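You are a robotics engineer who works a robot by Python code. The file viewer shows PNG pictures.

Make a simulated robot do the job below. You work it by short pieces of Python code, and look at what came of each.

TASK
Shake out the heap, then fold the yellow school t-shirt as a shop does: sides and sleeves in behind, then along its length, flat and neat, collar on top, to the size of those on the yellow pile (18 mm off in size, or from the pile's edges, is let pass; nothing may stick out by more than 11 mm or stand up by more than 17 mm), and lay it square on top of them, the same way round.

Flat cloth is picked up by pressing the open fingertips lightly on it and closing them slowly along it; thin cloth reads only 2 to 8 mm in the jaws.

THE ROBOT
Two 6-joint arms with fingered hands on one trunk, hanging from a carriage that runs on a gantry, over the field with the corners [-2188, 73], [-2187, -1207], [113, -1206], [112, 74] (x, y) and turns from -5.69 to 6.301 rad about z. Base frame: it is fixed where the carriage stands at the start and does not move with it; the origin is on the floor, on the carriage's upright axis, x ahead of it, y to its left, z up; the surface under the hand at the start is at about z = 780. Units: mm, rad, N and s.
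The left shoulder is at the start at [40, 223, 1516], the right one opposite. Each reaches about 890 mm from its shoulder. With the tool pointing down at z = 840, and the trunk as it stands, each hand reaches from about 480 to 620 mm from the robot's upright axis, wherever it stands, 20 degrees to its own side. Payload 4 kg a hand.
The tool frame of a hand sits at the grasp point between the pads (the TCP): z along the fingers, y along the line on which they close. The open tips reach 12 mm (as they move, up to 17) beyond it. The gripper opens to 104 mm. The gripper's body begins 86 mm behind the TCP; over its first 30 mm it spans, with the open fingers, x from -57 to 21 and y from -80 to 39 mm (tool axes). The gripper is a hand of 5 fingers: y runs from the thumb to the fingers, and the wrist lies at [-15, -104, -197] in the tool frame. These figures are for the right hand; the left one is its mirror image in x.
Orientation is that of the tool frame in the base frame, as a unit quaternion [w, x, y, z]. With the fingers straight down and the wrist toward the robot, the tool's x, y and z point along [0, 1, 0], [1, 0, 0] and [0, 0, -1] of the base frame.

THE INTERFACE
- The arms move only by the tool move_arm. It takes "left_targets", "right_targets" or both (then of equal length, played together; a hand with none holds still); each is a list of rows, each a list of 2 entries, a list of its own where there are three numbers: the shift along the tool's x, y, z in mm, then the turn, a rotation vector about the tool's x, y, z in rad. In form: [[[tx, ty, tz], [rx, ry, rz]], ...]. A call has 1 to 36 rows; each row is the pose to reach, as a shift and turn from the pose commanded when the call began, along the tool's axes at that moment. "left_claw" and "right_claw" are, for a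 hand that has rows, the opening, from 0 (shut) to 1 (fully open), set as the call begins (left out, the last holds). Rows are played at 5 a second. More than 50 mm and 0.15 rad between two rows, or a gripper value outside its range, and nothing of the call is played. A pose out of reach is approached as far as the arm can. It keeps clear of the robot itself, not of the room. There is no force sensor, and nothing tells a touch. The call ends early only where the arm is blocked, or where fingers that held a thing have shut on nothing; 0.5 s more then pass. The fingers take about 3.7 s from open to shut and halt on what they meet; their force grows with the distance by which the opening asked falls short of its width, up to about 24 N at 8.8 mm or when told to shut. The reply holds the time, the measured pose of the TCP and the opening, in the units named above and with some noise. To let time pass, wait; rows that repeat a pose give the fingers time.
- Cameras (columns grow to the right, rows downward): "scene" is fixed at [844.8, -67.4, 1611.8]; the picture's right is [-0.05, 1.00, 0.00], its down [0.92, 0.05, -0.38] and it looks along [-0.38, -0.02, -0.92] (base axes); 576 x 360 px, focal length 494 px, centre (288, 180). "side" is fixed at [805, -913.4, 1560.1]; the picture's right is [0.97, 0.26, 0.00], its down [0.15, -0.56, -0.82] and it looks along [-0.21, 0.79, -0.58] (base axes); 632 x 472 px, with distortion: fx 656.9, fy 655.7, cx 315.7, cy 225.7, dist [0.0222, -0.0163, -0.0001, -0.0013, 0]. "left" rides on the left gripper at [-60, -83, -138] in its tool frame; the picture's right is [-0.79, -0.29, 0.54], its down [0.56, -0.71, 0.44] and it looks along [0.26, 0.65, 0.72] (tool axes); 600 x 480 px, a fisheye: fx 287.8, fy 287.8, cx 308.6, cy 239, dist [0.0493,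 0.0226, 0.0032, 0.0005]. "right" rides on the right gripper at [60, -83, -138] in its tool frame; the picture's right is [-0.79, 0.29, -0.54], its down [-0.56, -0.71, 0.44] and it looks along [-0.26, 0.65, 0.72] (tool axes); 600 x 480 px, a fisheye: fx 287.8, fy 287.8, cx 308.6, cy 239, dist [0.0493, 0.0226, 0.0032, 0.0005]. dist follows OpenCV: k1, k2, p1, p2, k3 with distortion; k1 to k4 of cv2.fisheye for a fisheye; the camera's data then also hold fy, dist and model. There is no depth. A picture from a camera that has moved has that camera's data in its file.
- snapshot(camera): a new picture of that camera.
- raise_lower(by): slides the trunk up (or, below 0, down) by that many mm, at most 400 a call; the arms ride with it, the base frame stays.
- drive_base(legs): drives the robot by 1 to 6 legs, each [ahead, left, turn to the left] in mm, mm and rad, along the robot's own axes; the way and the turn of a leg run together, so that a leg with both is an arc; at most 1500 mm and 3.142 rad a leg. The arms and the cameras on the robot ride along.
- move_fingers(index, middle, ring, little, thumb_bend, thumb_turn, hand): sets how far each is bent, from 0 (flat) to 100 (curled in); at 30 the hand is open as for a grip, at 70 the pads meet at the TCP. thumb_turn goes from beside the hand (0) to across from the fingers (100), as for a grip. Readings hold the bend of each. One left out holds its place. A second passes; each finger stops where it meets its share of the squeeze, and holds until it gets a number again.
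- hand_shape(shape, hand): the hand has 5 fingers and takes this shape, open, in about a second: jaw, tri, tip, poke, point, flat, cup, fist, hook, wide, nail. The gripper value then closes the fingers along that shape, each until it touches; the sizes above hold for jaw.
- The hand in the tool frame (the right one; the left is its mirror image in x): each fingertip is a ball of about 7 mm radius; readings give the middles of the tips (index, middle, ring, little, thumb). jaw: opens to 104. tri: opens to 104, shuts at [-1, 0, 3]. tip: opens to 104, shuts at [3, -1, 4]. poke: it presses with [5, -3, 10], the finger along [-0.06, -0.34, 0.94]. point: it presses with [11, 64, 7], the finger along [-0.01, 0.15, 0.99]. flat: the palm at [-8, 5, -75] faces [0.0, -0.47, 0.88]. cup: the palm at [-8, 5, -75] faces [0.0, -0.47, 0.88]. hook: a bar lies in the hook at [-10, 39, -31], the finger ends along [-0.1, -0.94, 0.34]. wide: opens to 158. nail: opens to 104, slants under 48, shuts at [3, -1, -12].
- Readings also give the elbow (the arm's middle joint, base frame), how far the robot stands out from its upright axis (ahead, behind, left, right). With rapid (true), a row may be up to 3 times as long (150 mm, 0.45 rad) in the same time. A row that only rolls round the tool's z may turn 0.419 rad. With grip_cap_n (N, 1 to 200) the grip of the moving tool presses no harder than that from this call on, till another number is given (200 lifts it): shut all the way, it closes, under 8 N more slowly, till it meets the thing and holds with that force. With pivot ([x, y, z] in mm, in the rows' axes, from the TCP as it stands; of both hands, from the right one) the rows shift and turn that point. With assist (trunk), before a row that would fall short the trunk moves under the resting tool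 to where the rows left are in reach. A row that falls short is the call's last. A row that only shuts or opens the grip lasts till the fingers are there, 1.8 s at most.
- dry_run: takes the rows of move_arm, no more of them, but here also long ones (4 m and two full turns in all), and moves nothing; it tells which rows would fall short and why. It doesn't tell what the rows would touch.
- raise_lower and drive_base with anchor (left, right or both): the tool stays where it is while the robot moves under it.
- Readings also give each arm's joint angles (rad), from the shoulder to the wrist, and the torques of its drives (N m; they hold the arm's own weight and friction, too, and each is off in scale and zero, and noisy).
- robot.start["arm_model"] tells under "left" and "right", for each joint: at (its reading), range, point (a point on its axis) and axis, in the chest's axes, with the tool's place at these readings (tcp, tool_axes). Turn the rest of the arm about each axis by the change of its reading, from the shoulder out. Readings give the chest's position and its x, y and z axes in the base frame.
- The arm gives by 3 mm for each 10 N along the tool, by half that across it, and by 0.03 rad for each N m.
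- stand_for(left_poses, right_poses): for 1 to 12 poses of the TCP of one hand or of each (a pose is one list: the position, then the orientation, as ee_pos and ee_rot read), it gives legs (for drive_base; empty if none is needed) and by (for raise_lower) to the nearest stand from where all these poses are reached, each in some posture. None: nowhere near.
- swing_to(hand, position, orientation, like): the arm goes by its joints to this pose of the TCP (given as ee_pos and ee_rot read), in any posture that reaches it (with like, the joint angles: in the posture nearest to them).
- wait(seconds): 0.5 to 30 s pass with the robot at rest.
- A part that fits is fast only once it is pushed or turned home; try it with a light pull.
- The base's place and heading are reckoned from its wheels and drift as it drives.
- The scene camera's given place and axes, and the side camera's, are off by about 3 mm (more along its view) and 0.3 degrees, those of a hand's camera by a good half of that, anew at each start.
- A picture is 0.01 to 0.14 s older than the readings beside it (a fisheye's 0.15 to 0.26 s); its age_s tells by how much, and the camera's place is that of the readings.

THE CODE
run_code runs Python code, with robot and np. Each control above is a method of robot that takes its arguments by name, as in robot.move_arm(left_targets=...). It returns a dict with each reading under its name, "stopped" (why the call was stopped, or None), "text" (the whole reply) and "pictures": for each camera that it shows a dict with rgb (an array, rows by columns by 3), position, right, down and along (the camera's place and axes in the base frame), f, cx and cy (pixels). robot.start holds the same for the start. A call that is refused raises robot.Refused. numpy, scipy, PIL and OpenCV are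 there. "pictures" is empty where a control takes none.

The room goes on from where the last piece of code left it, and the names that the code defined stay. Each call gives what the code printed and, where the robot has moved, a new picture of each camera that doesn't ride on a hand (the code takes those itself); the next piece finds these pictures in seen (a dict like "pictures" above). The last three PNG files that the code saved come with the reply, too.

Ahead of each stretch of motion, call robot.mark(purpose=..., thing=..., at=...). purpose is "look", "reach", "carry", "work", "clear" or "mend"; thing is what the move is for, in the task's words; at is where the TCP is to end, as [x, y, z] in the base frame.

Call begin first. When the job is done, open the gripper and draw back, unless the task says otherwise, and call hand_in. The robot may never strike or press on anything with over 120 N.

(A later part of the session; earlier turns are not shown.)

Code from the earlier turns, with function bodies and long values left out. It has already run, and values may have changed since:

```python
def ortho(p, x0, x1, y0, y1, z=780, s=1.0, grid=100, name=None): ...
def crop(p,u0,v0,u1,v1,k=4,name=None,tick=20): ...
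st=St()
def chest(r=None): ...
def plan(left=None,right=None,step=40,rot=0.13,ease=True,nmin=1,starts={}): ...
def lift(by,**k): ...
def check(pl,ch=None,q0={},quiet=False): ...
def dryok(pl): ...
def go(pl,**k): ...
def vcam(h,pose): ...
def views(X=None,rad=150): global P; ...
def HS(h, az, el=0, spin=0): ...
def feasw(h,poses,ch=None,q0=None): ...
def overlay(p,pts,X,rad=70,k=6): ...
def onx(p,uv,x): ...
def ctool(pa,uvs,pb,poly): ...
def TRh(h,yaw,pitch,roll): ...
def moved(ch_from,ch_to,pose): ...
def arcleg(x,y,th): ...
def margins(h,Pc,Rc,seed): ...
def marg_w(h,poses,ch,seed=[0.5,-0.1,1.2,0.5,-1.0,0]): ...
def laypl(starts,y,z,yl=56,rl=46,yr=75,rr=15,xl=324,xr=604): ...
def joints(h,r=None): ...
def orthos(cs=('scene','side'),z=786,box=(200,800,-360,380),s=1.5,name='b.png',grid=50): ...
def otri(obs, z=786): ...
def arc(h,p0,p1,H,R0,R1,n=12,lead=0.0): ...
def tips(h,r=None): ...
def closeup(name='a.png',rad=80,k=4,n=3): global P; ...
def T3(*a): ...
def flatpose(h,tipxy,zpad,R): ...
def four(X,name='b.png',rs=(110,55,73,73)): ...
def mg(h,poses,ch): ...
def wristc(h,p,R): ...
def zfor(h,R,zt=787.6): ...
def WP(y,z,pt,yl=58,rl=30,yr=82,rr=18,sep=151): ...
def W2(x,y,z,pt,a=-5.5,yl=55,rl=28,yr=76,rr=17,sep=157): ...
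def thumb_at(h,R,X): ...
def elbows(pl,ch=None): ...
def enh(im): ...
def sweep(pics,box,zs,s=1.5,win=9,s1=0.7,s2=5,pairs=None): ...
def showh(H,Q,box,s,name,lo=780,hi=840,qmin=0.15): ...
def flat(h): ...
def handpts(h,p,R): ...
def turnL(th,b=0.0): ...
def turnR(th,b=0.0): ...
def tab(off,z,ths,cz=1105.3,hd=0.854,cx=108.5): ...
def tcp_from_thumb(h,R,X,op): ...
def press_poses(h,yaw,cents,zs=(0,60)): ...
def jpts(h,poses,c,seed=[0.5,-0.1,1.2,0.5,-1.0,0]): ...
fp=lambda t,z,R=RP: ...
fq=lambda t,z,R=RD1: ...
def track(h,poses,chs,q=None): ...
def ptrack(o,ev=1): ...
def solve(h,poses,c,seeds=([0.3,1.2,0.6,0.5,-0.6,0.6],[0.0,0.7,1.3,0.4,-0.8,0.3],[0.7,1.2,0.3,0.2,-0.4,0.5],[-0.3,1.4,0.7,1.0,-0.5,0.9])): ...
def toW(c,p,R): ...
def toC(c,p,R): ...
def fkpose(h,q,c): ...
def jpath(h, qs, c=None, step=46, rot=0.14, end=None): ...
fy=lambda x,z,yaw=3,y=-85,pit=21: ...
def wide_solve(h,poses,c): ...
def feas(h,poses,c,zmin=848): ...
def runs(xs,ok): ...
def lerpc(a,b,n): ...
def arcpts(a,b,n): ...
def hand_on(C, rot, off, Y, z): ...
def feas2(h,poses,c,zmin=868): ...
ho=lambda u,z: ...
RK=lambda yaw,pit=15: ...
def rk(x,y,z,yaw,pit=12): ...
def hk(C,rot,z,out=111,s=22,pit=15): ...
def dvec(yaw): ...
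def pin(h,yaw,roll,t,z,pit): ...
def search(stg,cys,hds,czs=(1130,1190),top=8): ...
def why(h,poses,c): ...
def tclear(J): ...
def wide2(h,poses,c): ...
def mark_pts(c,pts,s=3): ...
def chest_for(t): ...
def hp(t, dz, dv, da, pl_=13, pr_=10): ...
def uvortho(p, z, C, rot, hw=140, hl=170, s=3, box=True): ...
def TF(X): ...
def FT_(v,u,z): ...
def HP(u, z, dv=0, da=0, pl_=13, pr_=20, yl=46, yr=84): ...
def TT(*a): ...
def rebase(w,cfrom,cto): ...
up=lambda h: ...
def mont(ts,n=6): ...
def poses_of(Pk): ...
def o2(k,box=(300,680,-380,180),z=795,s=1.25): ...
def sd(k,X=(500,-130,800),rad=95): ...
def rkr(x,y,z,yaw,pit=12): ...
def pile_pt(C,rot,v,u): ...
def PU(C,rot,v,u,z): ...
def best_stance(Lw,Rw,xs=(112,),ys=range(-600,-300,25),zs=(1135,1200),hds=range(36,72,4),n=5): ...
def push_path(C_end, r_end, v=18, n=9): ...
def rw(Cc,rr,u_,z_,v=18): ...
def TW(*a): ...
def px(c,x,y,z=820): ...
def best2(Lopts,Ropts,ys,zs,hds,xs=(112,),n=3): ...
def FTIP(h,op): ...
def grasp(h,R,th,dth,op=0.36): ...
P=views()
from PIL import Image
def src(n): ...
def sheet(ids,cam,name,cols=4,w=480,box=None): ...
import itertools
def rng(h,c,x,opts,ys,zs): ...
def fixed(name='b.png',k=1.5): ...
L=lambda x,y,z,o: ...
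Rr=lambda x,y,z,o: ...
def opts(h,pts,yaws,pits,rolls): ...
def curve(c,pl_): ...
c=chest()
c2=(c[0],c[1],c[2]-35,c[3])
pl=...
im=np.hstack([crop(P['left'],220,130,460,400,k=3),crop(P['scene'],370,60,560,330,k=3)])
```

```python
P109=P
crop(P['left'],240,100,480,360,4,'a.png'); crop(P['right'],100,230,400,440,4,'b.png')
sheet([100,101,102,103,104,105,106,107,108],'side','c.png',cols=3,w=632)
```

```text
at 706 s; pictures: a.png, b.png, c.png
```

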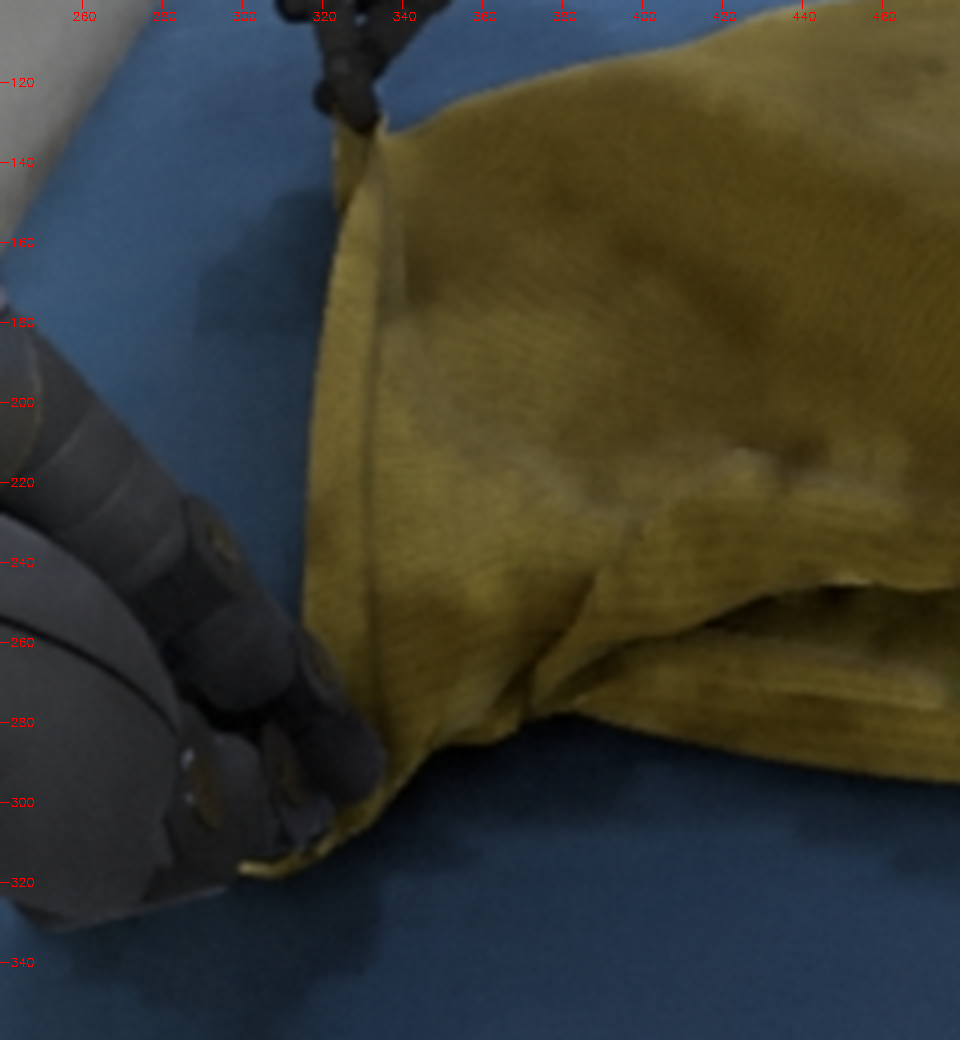

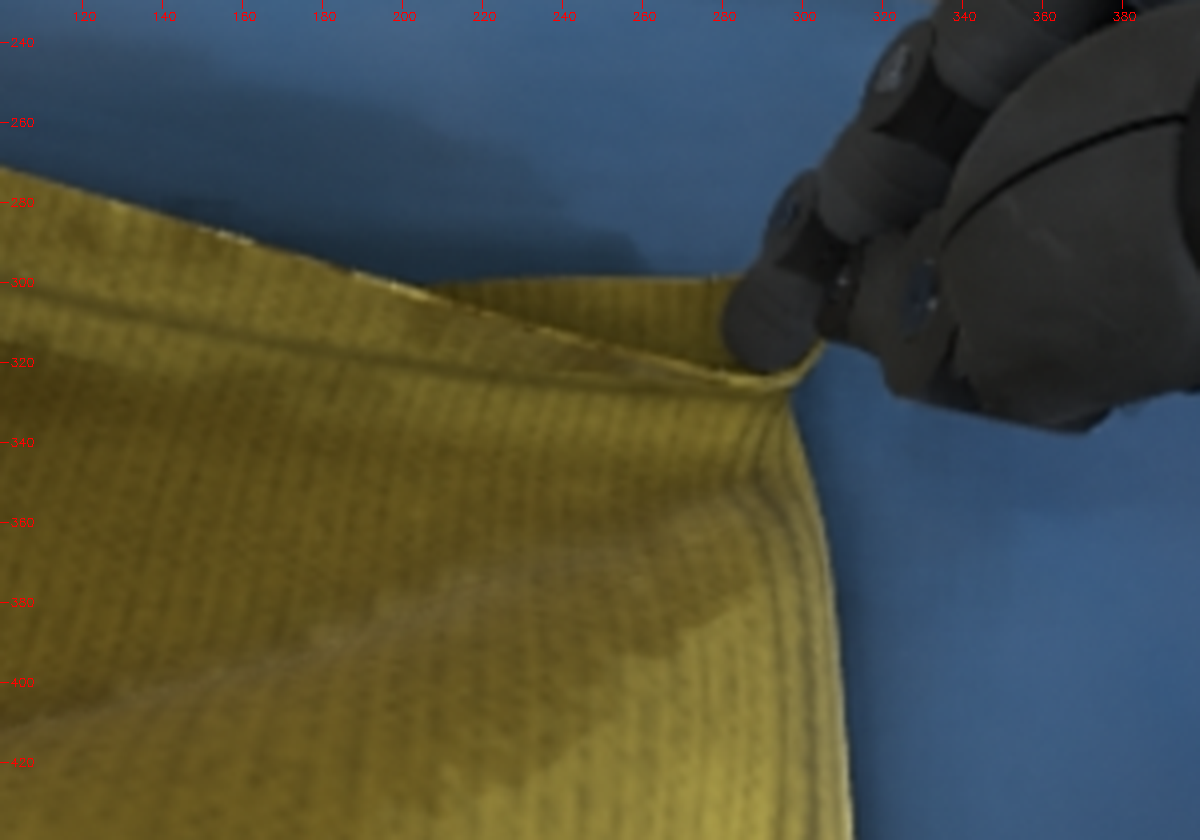

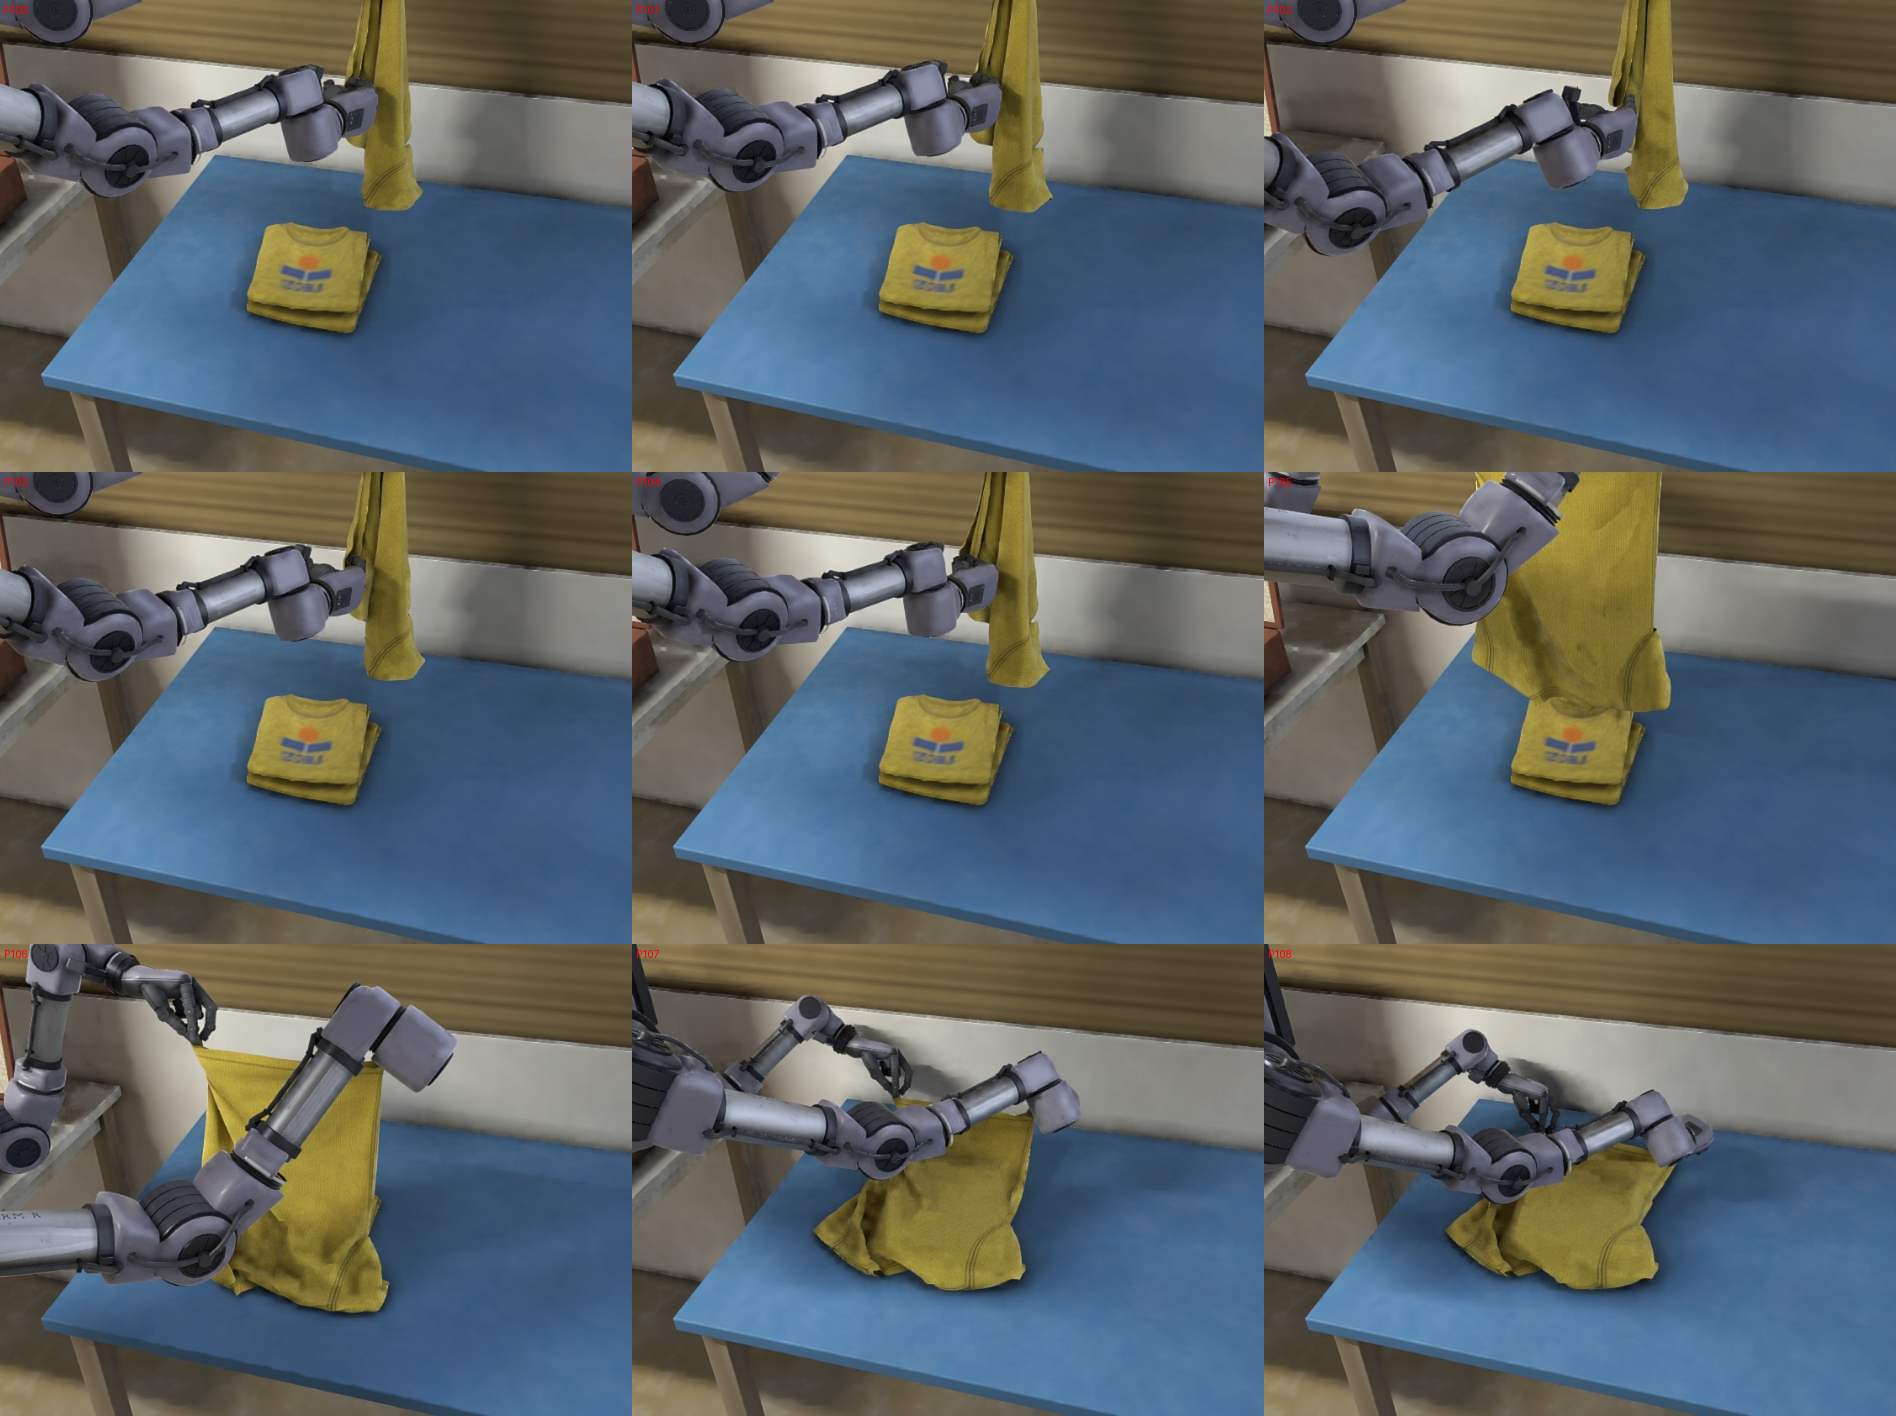

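```python
c=chest()
for x in (740,770,800,830):
    best=[]
    for o in itertools.product((50,58,66,74),(22,30,38),(5,17,28)):
        m=feas2('right',[Rr(x,225,805,o)],c)[0][0]
        best.append((round(float(m),2),o))
    best.sort(reverse=True); print(x,best[:3], round(float(feas2('right',[Rr(x,225,805,(66,22,17))],c)[0][0]),2))
print(st.r['left_bend'],st.r['right_bend'],st.r['left_grip_width'],st.r['right_grip_width'])
```

```text
740 [(0.4, (74, 30, 5)), (0.37, (66, 30, 17)), (0.36, (58, 22, 17))] 0.22
770 [(0.26, (58, 30, 17)), (0.25, (66, 30, 5)), (0.25, (58, 22, 5))] -1.0
800 [(0.05, (58, 30, 5)), (0.05, (50, 38, 17)), (0.01, (58, 38, 5))] -1.0
830 [(-1.0, (74, 38, 28)), (-1.0, (74, 38, 17)), (-1.0, (74, 38, 5))] -1.0
[71.0, 65.0, 100.0, 100.0, 70.0, 100.0] [75.0, 100.0, 100.0, 100.0, 70.0, 100.0] 0.0 0.0
at 706 s; pictures: none, as the robot has not moved
```

```python
robot.mark(purpose='mend',thing='yellow school t-shirt: unroll the hem for a grip at its seams',at=[385,232,850])
p0,R0=st.cmd['left']
pl=plan(left=[(p0+[0,0,1],R0)],nmin=5)
go(pl,lc=0.3)
pl=plan(left=[(p0+[-14,4,22],R0),L(385,232,852,(18,12,22))],step=22)
go(pl)
views(); orthos(z=790,box=(250,850,-100,380),s=1.5,name='b.png')
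```

```text
left n 5 maxerr 0.0  body 0.16@4 lim 0.33 |q5| 1.40 dq 0.00 elb y<6 z>886 wr y<273 z>952 end [ 0.39 -0.07  1.62  0.65 -1.4  -0.36]
t 707.5 stopped None chest [ 111.4   -275.2   1191.1      0.868]
  left [412.2 232.1 800.1] err [ 0.2  0.1 -0.9] rot err 0.004 w 29.3 q [ 0.39 -0.07  0.    1.61  0.65 -1.4  -0.36] elb [88.0, 6.0, 886.0]
  right [712.1 229.9 803.2] err [ 0.1 -0.1  0.2] rot err 0.003 w 0.0 q [ 0.87 -0.04  0.    0.74  0.68 -0.75 -0.52] elb [480.0, -165.0, 993.0]
left n 4 maxerr 0.0  body 0.17@0 lim 0.35 |q5| 1.42 dq 0.06 elb y<17 z>884 wr y<277 z>960 end [ 0.39 -0.01  1.79  0.69 -1.53 -0.25]
t 708.8 stopped None chest [ 111.4   -275.2   1191.1      0.868]
  left [385.1 232.  850.4] err [ 0.1  0.  -1.6] rot err 0.004 w 29.3 q [ 0.39 -0.01  0.    1.79  0.69 -1.52 -0.25] elb [73.0, 17.0, 884.0]
  right [712.2 229.9 803.2] err [ 0.2 -0.1  0.2] rot err 0.003 w 0.0 q [ 0.87 -0.04  0.    0.74  0.68 -0.75 -0.52] elb [480.0, -165.0, 993.0]
at 709 s; pictures: scene, side, a.png, b.png
```

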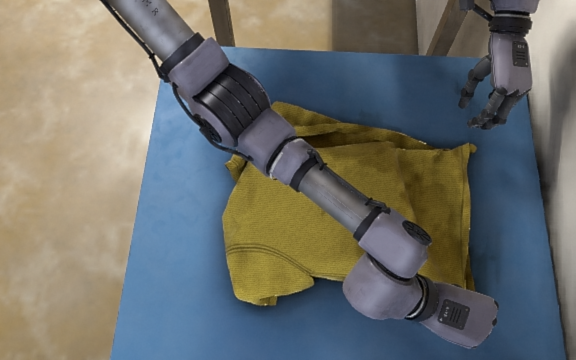

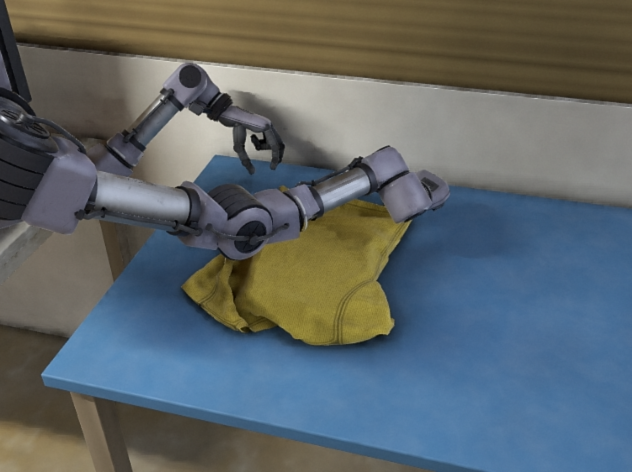

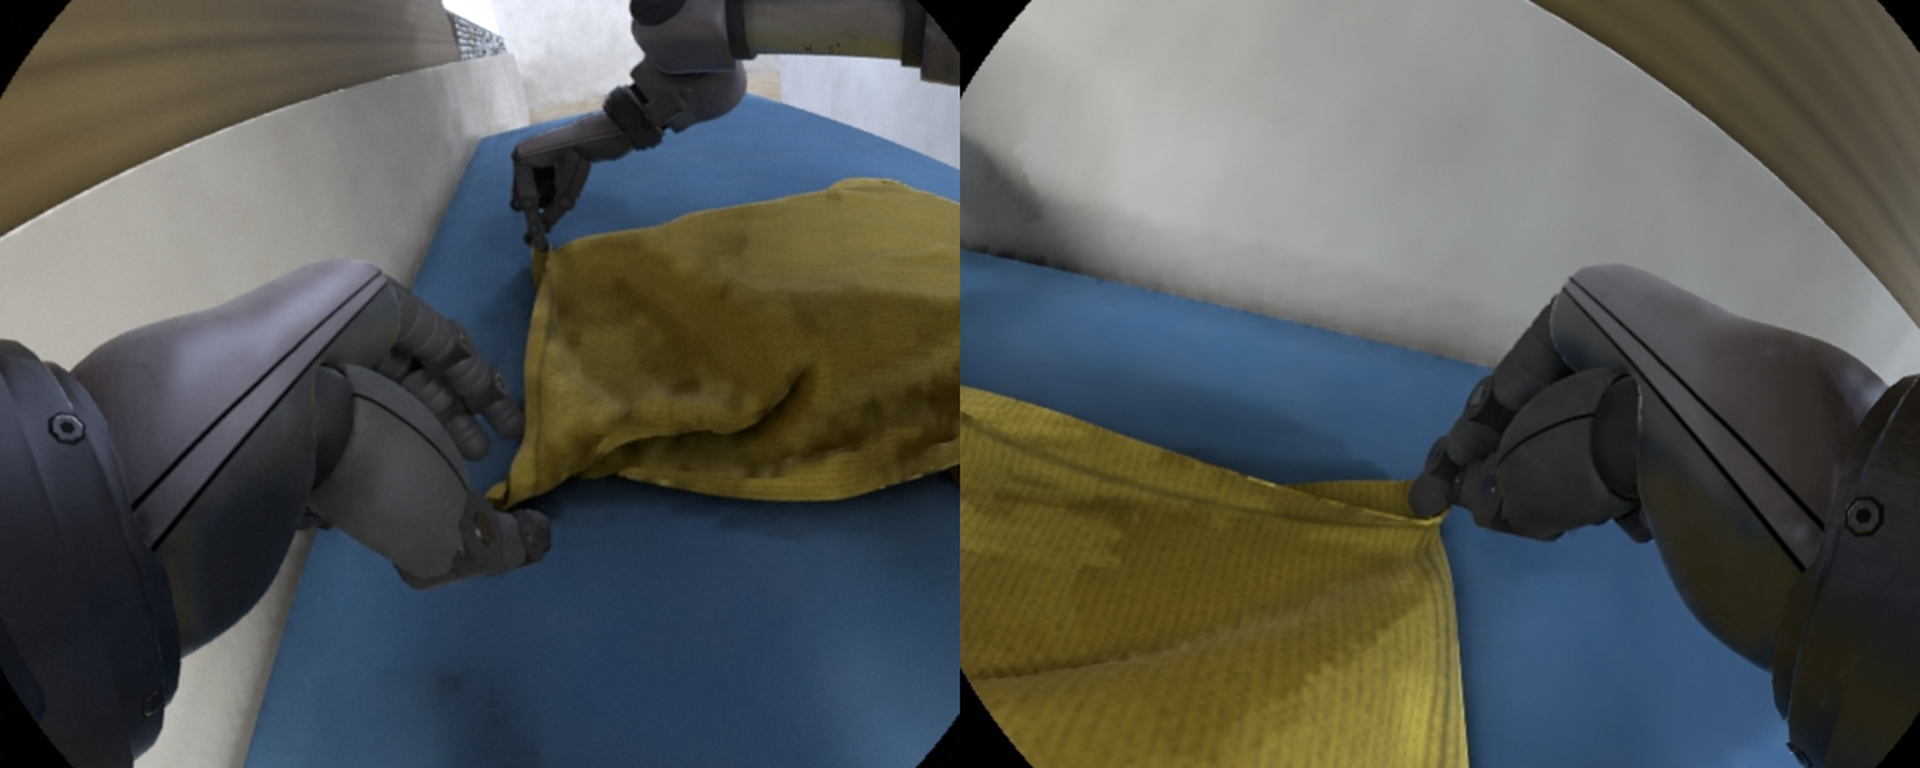

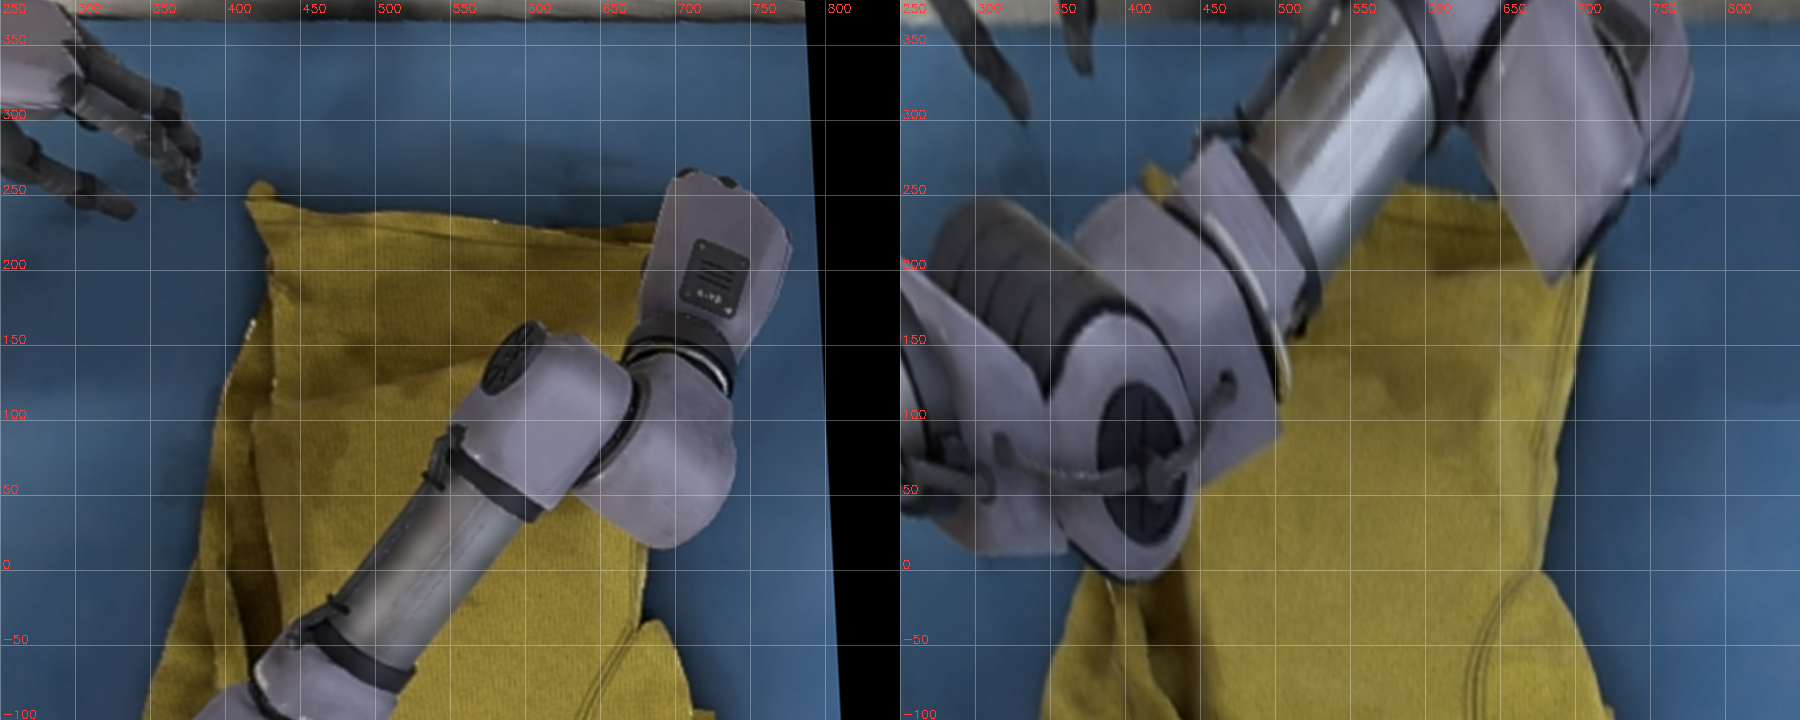

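```python
P110=P
robot.mark(purpose='mend',thing='yellow school t-shirt: unroll the hem for a grip at its seams',at=[778,232,850])
pl=plan(right=[Rr(745,231,822,(62,26,15)),Rr(778,232,850,(58,30,13))],step=16)
go(pl)
views(); orthos(z=790,box=(250,850,-100,380),s=1.5,name='b.png')
```

```text
right n 7 maxerr 0.0  body 0.35@0 lim 0.37 |q5| 0.56 dq 0.03 elb y<-164 z>992 wr y<48 z>936 end [ 0.91 -0.01  0.74  0.59 -0.56 -0.44]
t 710.7 stopped None chest [ 111.5   -275.2   1191.1      0.868]
  left [385.1 231.9 850.6] err [ 0.1 -0.1 -1.4] rot err 0.004 w 29.3 q [ 0.39 -0.01  0.    1.79  0.69 -1.52 -0.25] elb [72.0, 17.0, 884.0]
  right [778.8 232.  850.2] err [0.8 0.  0.2] rot err 0.003 w 0.0 q [ 0.91 -0.01  0.    0.73  0.6  -0.56 -0.45] elb [492.0, -164.0, 1004.0]
at 711 s; pictures: scene, side, a.png, b.png
```

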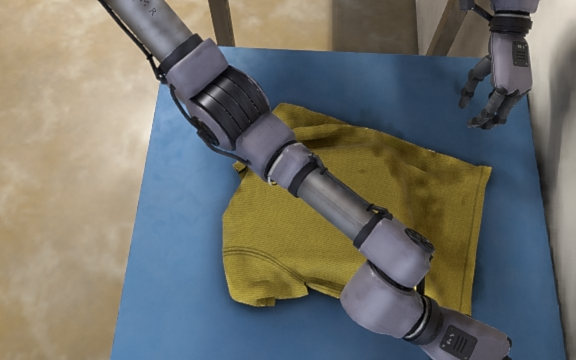

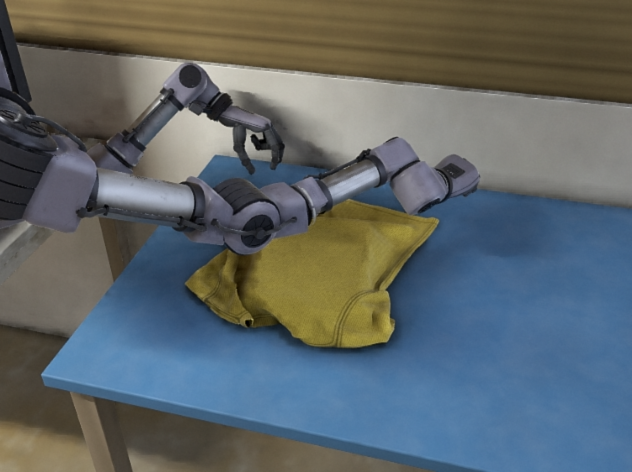

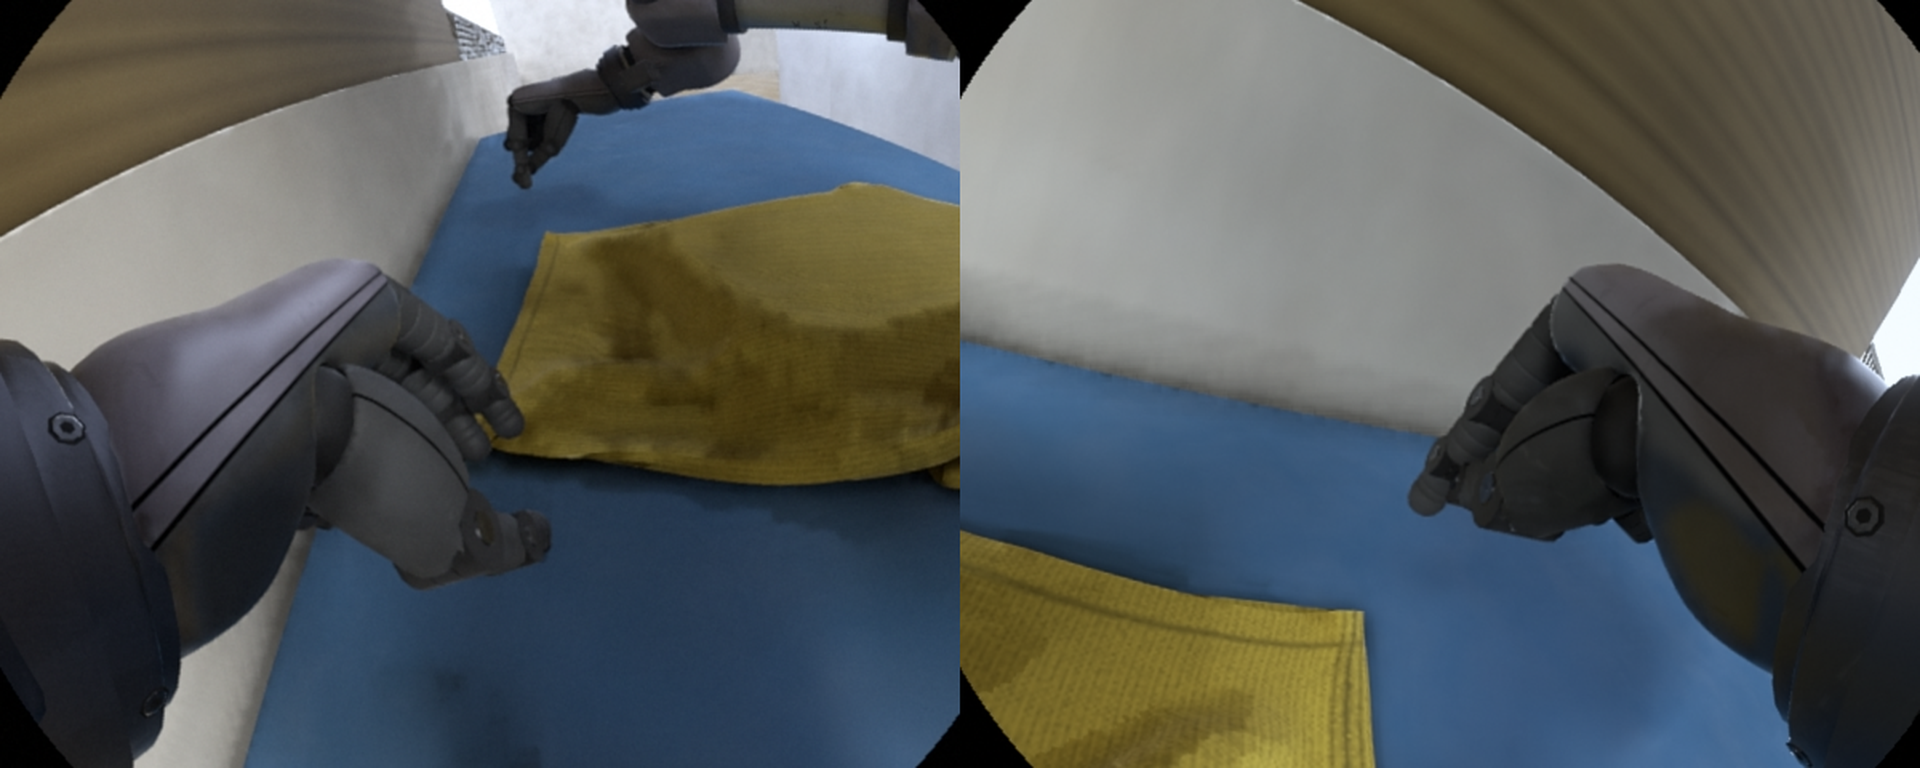

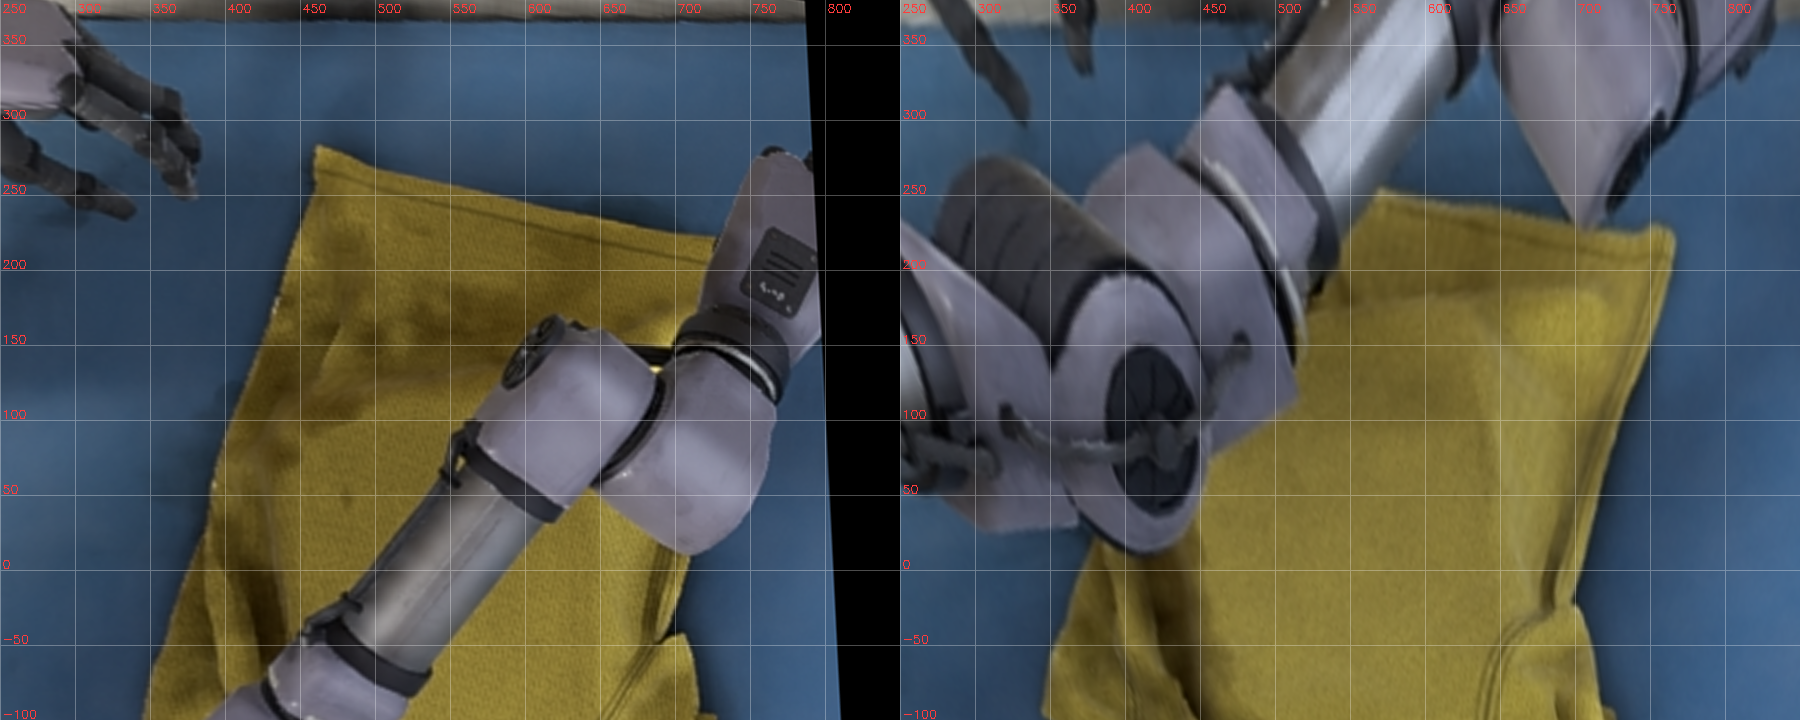

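```python
P111=P
crop(P['left'],270,200,470,330,6,'a.png')
Image.fromarray(np.hstack([ortho(P['scene'],380,600,100,320,z=790,s=4,grid=50),ortho(P['left'],380,600,100,320,z=790,s=4,grid=50)])).save('b.png')
Image.fromarray(np.hstack([ortho(P['right'],580,820,80,320,z=788,s=3.6,grid=50),ortho(P['side'],580,820,80,320,z=788,s=3.6,grid=50)])).save('c.png')
```

```text
at 711 s; pictures: a.png, b.png, c.png
```

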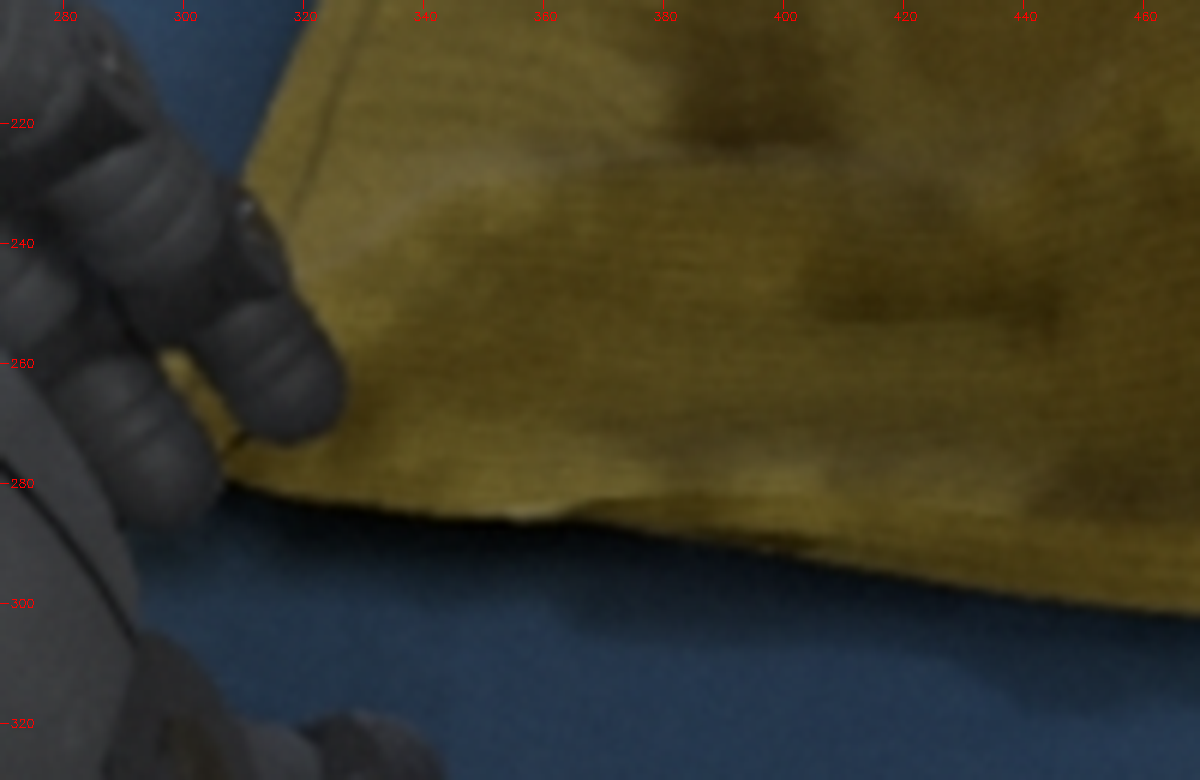

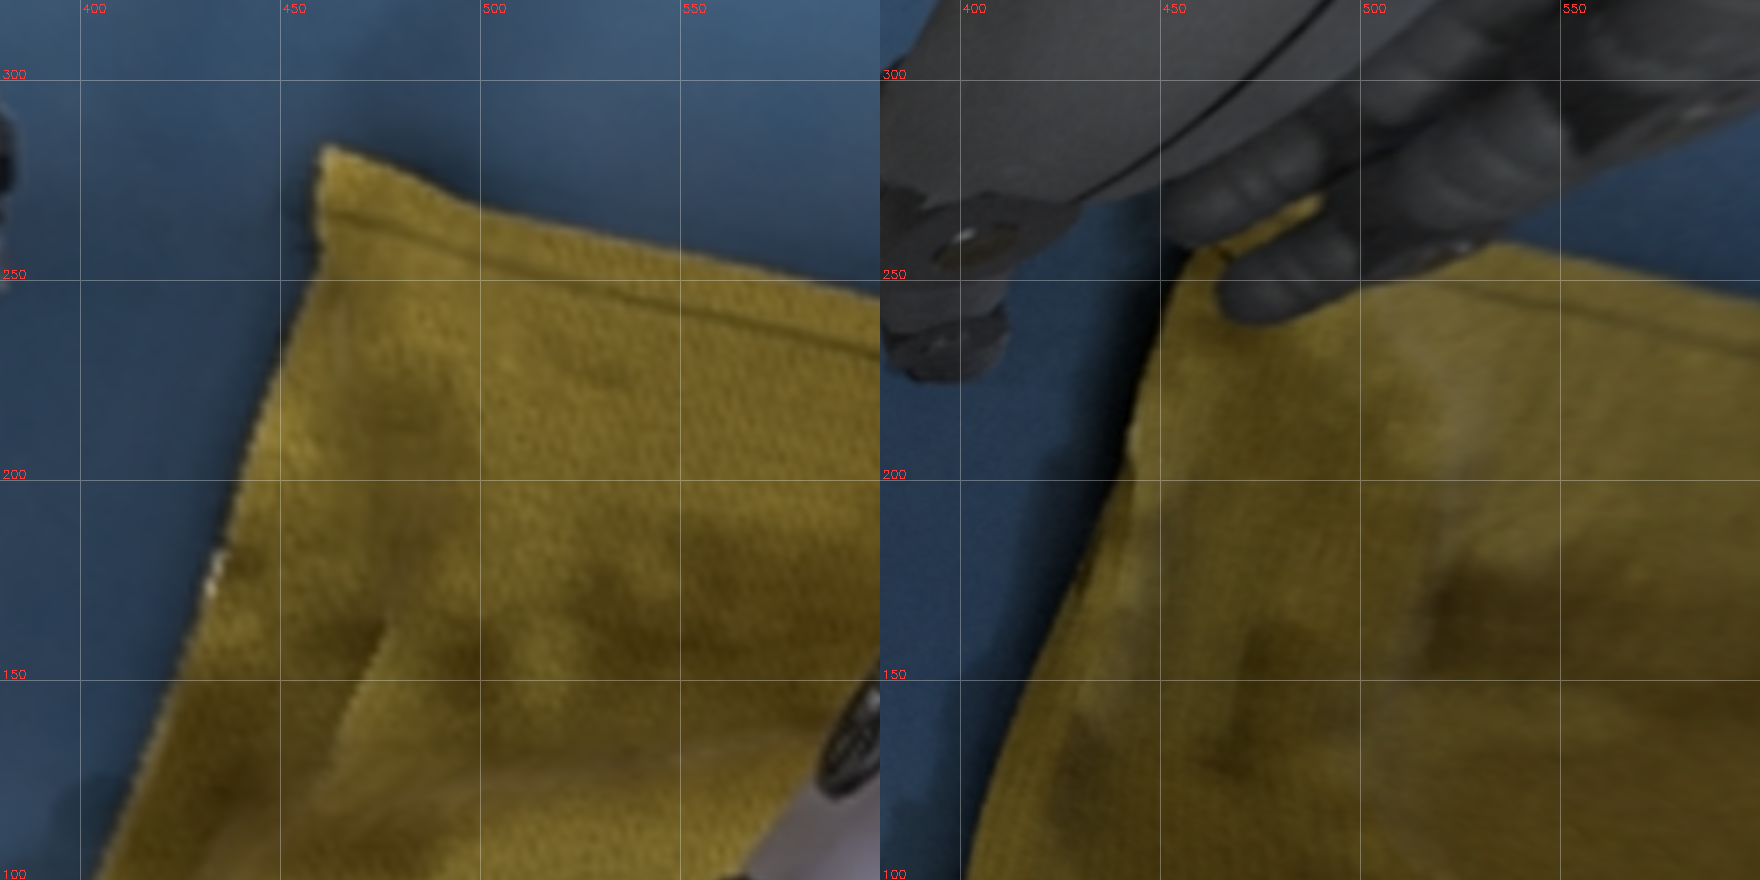

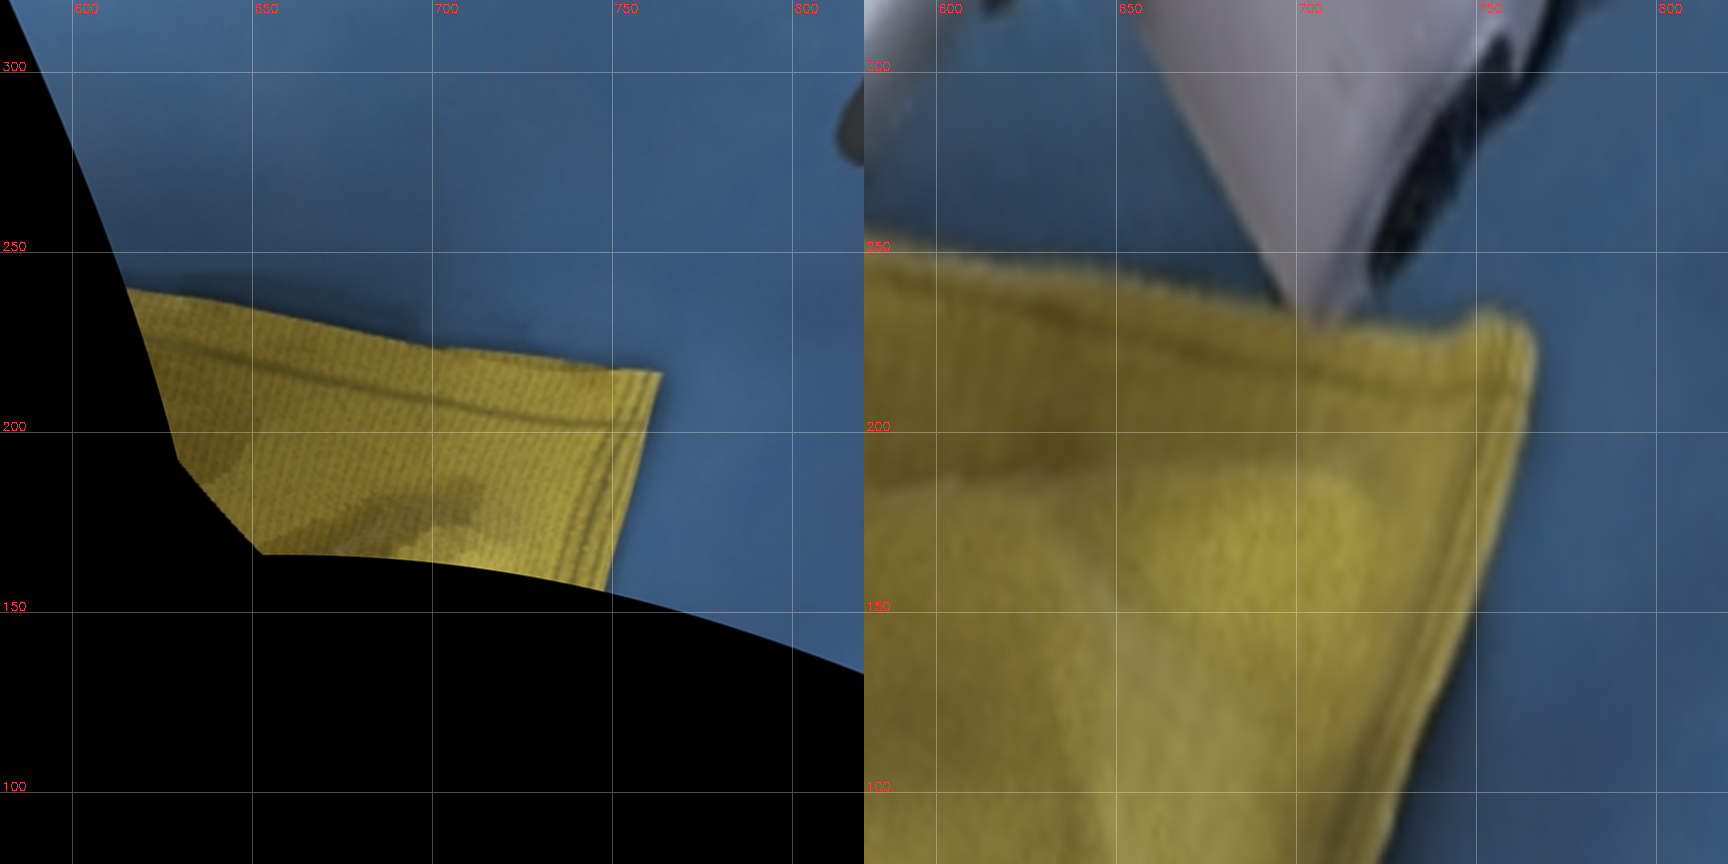

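```python
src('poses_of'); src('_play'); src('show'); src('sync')
for i in range(3,22):
    p=globals().get('P%d'%i)
    if p is not None:
        try: print(i,poses_of(p))
        except Exception as e: print(i,'ERR',e)
sheet(range(5,21),'side','a.png'); sheet(range(5,21),'right','b.png'); sheet(range(5,21),'left','c.png')
```

```text
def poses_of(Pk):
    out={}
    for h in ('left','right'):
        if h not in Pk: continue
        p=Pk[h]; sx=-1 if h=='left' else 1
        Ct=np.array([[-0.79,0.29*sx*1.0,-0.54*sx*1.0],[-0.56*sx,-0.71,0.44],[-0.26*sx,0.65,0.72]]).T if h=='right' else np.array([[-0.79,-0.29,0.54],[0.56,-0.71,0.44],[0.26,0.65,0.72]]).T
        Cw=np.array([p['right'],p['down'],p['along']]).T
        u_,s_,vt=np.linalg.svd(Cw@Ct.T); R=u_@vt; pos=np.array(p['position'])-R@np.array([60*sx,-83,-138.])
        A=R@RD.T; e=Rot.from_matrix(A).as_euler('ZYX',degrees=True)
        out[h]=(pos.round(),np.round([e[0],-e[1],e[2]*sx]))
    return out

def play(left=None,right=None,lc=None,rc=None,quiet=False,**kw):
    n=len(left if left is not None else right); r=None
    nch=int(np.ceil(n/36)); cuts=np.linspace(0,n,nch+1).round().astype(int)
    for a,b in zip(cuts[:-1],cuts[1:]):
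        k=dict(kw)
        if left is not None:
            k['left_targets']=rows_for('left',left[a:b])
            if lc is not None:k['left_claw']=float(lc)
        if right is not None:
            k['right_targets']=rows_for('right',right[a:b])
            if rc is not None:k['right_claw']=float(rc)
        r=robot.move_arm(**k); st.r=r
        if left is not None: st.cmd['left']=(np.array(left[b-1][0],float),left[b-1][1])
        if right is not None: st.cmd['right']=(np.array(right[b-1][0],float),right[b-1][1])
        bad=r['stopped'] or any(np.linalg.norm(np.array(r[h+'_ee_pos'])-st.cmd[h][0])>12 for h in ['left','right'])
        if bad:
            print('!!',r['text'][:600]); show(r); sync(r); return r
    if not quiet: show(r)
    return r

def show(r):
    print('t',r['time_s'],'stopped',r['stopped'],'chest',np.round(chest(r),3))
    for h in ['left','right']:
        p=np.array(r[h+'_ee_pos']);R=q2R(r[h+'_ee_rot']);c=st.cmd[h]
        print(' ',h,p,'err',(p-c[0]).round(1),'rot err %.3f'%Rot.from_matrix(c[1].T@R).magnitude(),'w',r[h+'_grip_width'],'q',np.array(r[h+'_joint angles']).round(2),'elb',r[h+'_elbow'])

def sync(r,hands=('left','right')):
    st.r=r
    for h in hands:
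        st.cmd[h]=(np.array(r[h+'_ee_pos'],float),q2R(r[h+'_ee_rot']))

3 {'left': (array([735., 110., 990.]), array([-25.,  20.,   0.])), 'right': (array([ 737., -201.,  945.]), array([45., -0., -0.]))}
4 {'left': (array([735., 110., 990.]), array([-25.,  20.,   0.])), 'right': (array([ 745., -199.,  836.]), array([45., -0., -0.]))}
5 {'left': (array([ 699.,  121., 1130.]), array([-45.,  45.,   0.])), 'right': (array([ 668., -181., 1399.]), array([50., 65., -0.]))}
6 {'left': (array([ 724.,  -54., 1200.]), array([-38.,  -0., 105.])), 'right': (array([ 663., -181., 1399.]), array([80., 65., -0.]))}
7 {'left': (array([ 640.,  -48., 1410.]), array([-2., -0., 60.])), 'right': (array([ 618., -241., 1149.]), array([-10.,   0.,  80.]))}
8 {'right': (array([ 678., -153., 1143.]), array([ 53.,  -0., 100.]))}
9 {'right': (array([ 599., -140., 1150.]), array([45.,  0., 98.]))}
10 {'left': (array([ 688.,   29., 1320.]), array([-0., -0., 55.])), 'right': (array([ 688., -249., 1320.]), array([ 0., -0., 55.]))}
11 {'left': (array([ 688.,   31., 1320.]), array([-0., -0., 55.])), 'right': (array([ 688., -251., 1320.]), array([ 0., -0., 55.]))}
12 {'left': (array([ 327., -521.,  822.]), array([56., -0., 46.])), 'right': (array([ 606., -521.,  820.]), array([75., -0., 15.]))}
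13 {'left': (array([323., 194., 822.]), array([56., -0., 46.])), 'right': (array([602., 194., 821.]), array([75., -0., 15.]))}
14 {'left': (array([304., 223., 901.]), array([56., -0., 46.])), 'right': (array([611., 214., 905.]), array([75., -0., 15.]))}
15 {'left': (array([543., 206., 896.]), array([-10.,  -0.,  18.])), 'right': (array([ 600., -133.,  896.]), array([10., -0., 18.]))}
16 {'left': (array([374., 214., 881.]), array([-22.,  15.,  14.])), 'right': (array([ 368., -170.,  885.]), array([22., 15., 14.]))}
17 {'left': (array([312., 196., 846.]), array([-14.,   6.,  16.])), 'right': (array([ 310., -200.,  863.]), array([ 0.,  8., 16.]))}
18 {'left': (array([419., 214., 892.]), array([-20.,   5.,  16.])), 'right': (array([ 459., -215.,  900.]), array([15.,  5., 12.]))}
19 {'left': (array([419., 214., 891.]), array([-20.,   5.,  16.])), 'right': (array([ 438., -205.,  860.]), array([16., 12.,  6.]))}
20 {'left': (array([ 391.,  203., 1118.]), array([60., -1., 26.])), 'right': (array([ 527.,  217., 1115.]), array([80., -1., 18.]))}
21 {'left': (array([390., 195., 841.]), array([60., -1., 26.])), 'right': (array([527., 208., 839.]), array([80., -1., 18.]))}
at 711 s; pictures: a.png, b.png, c.png
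```

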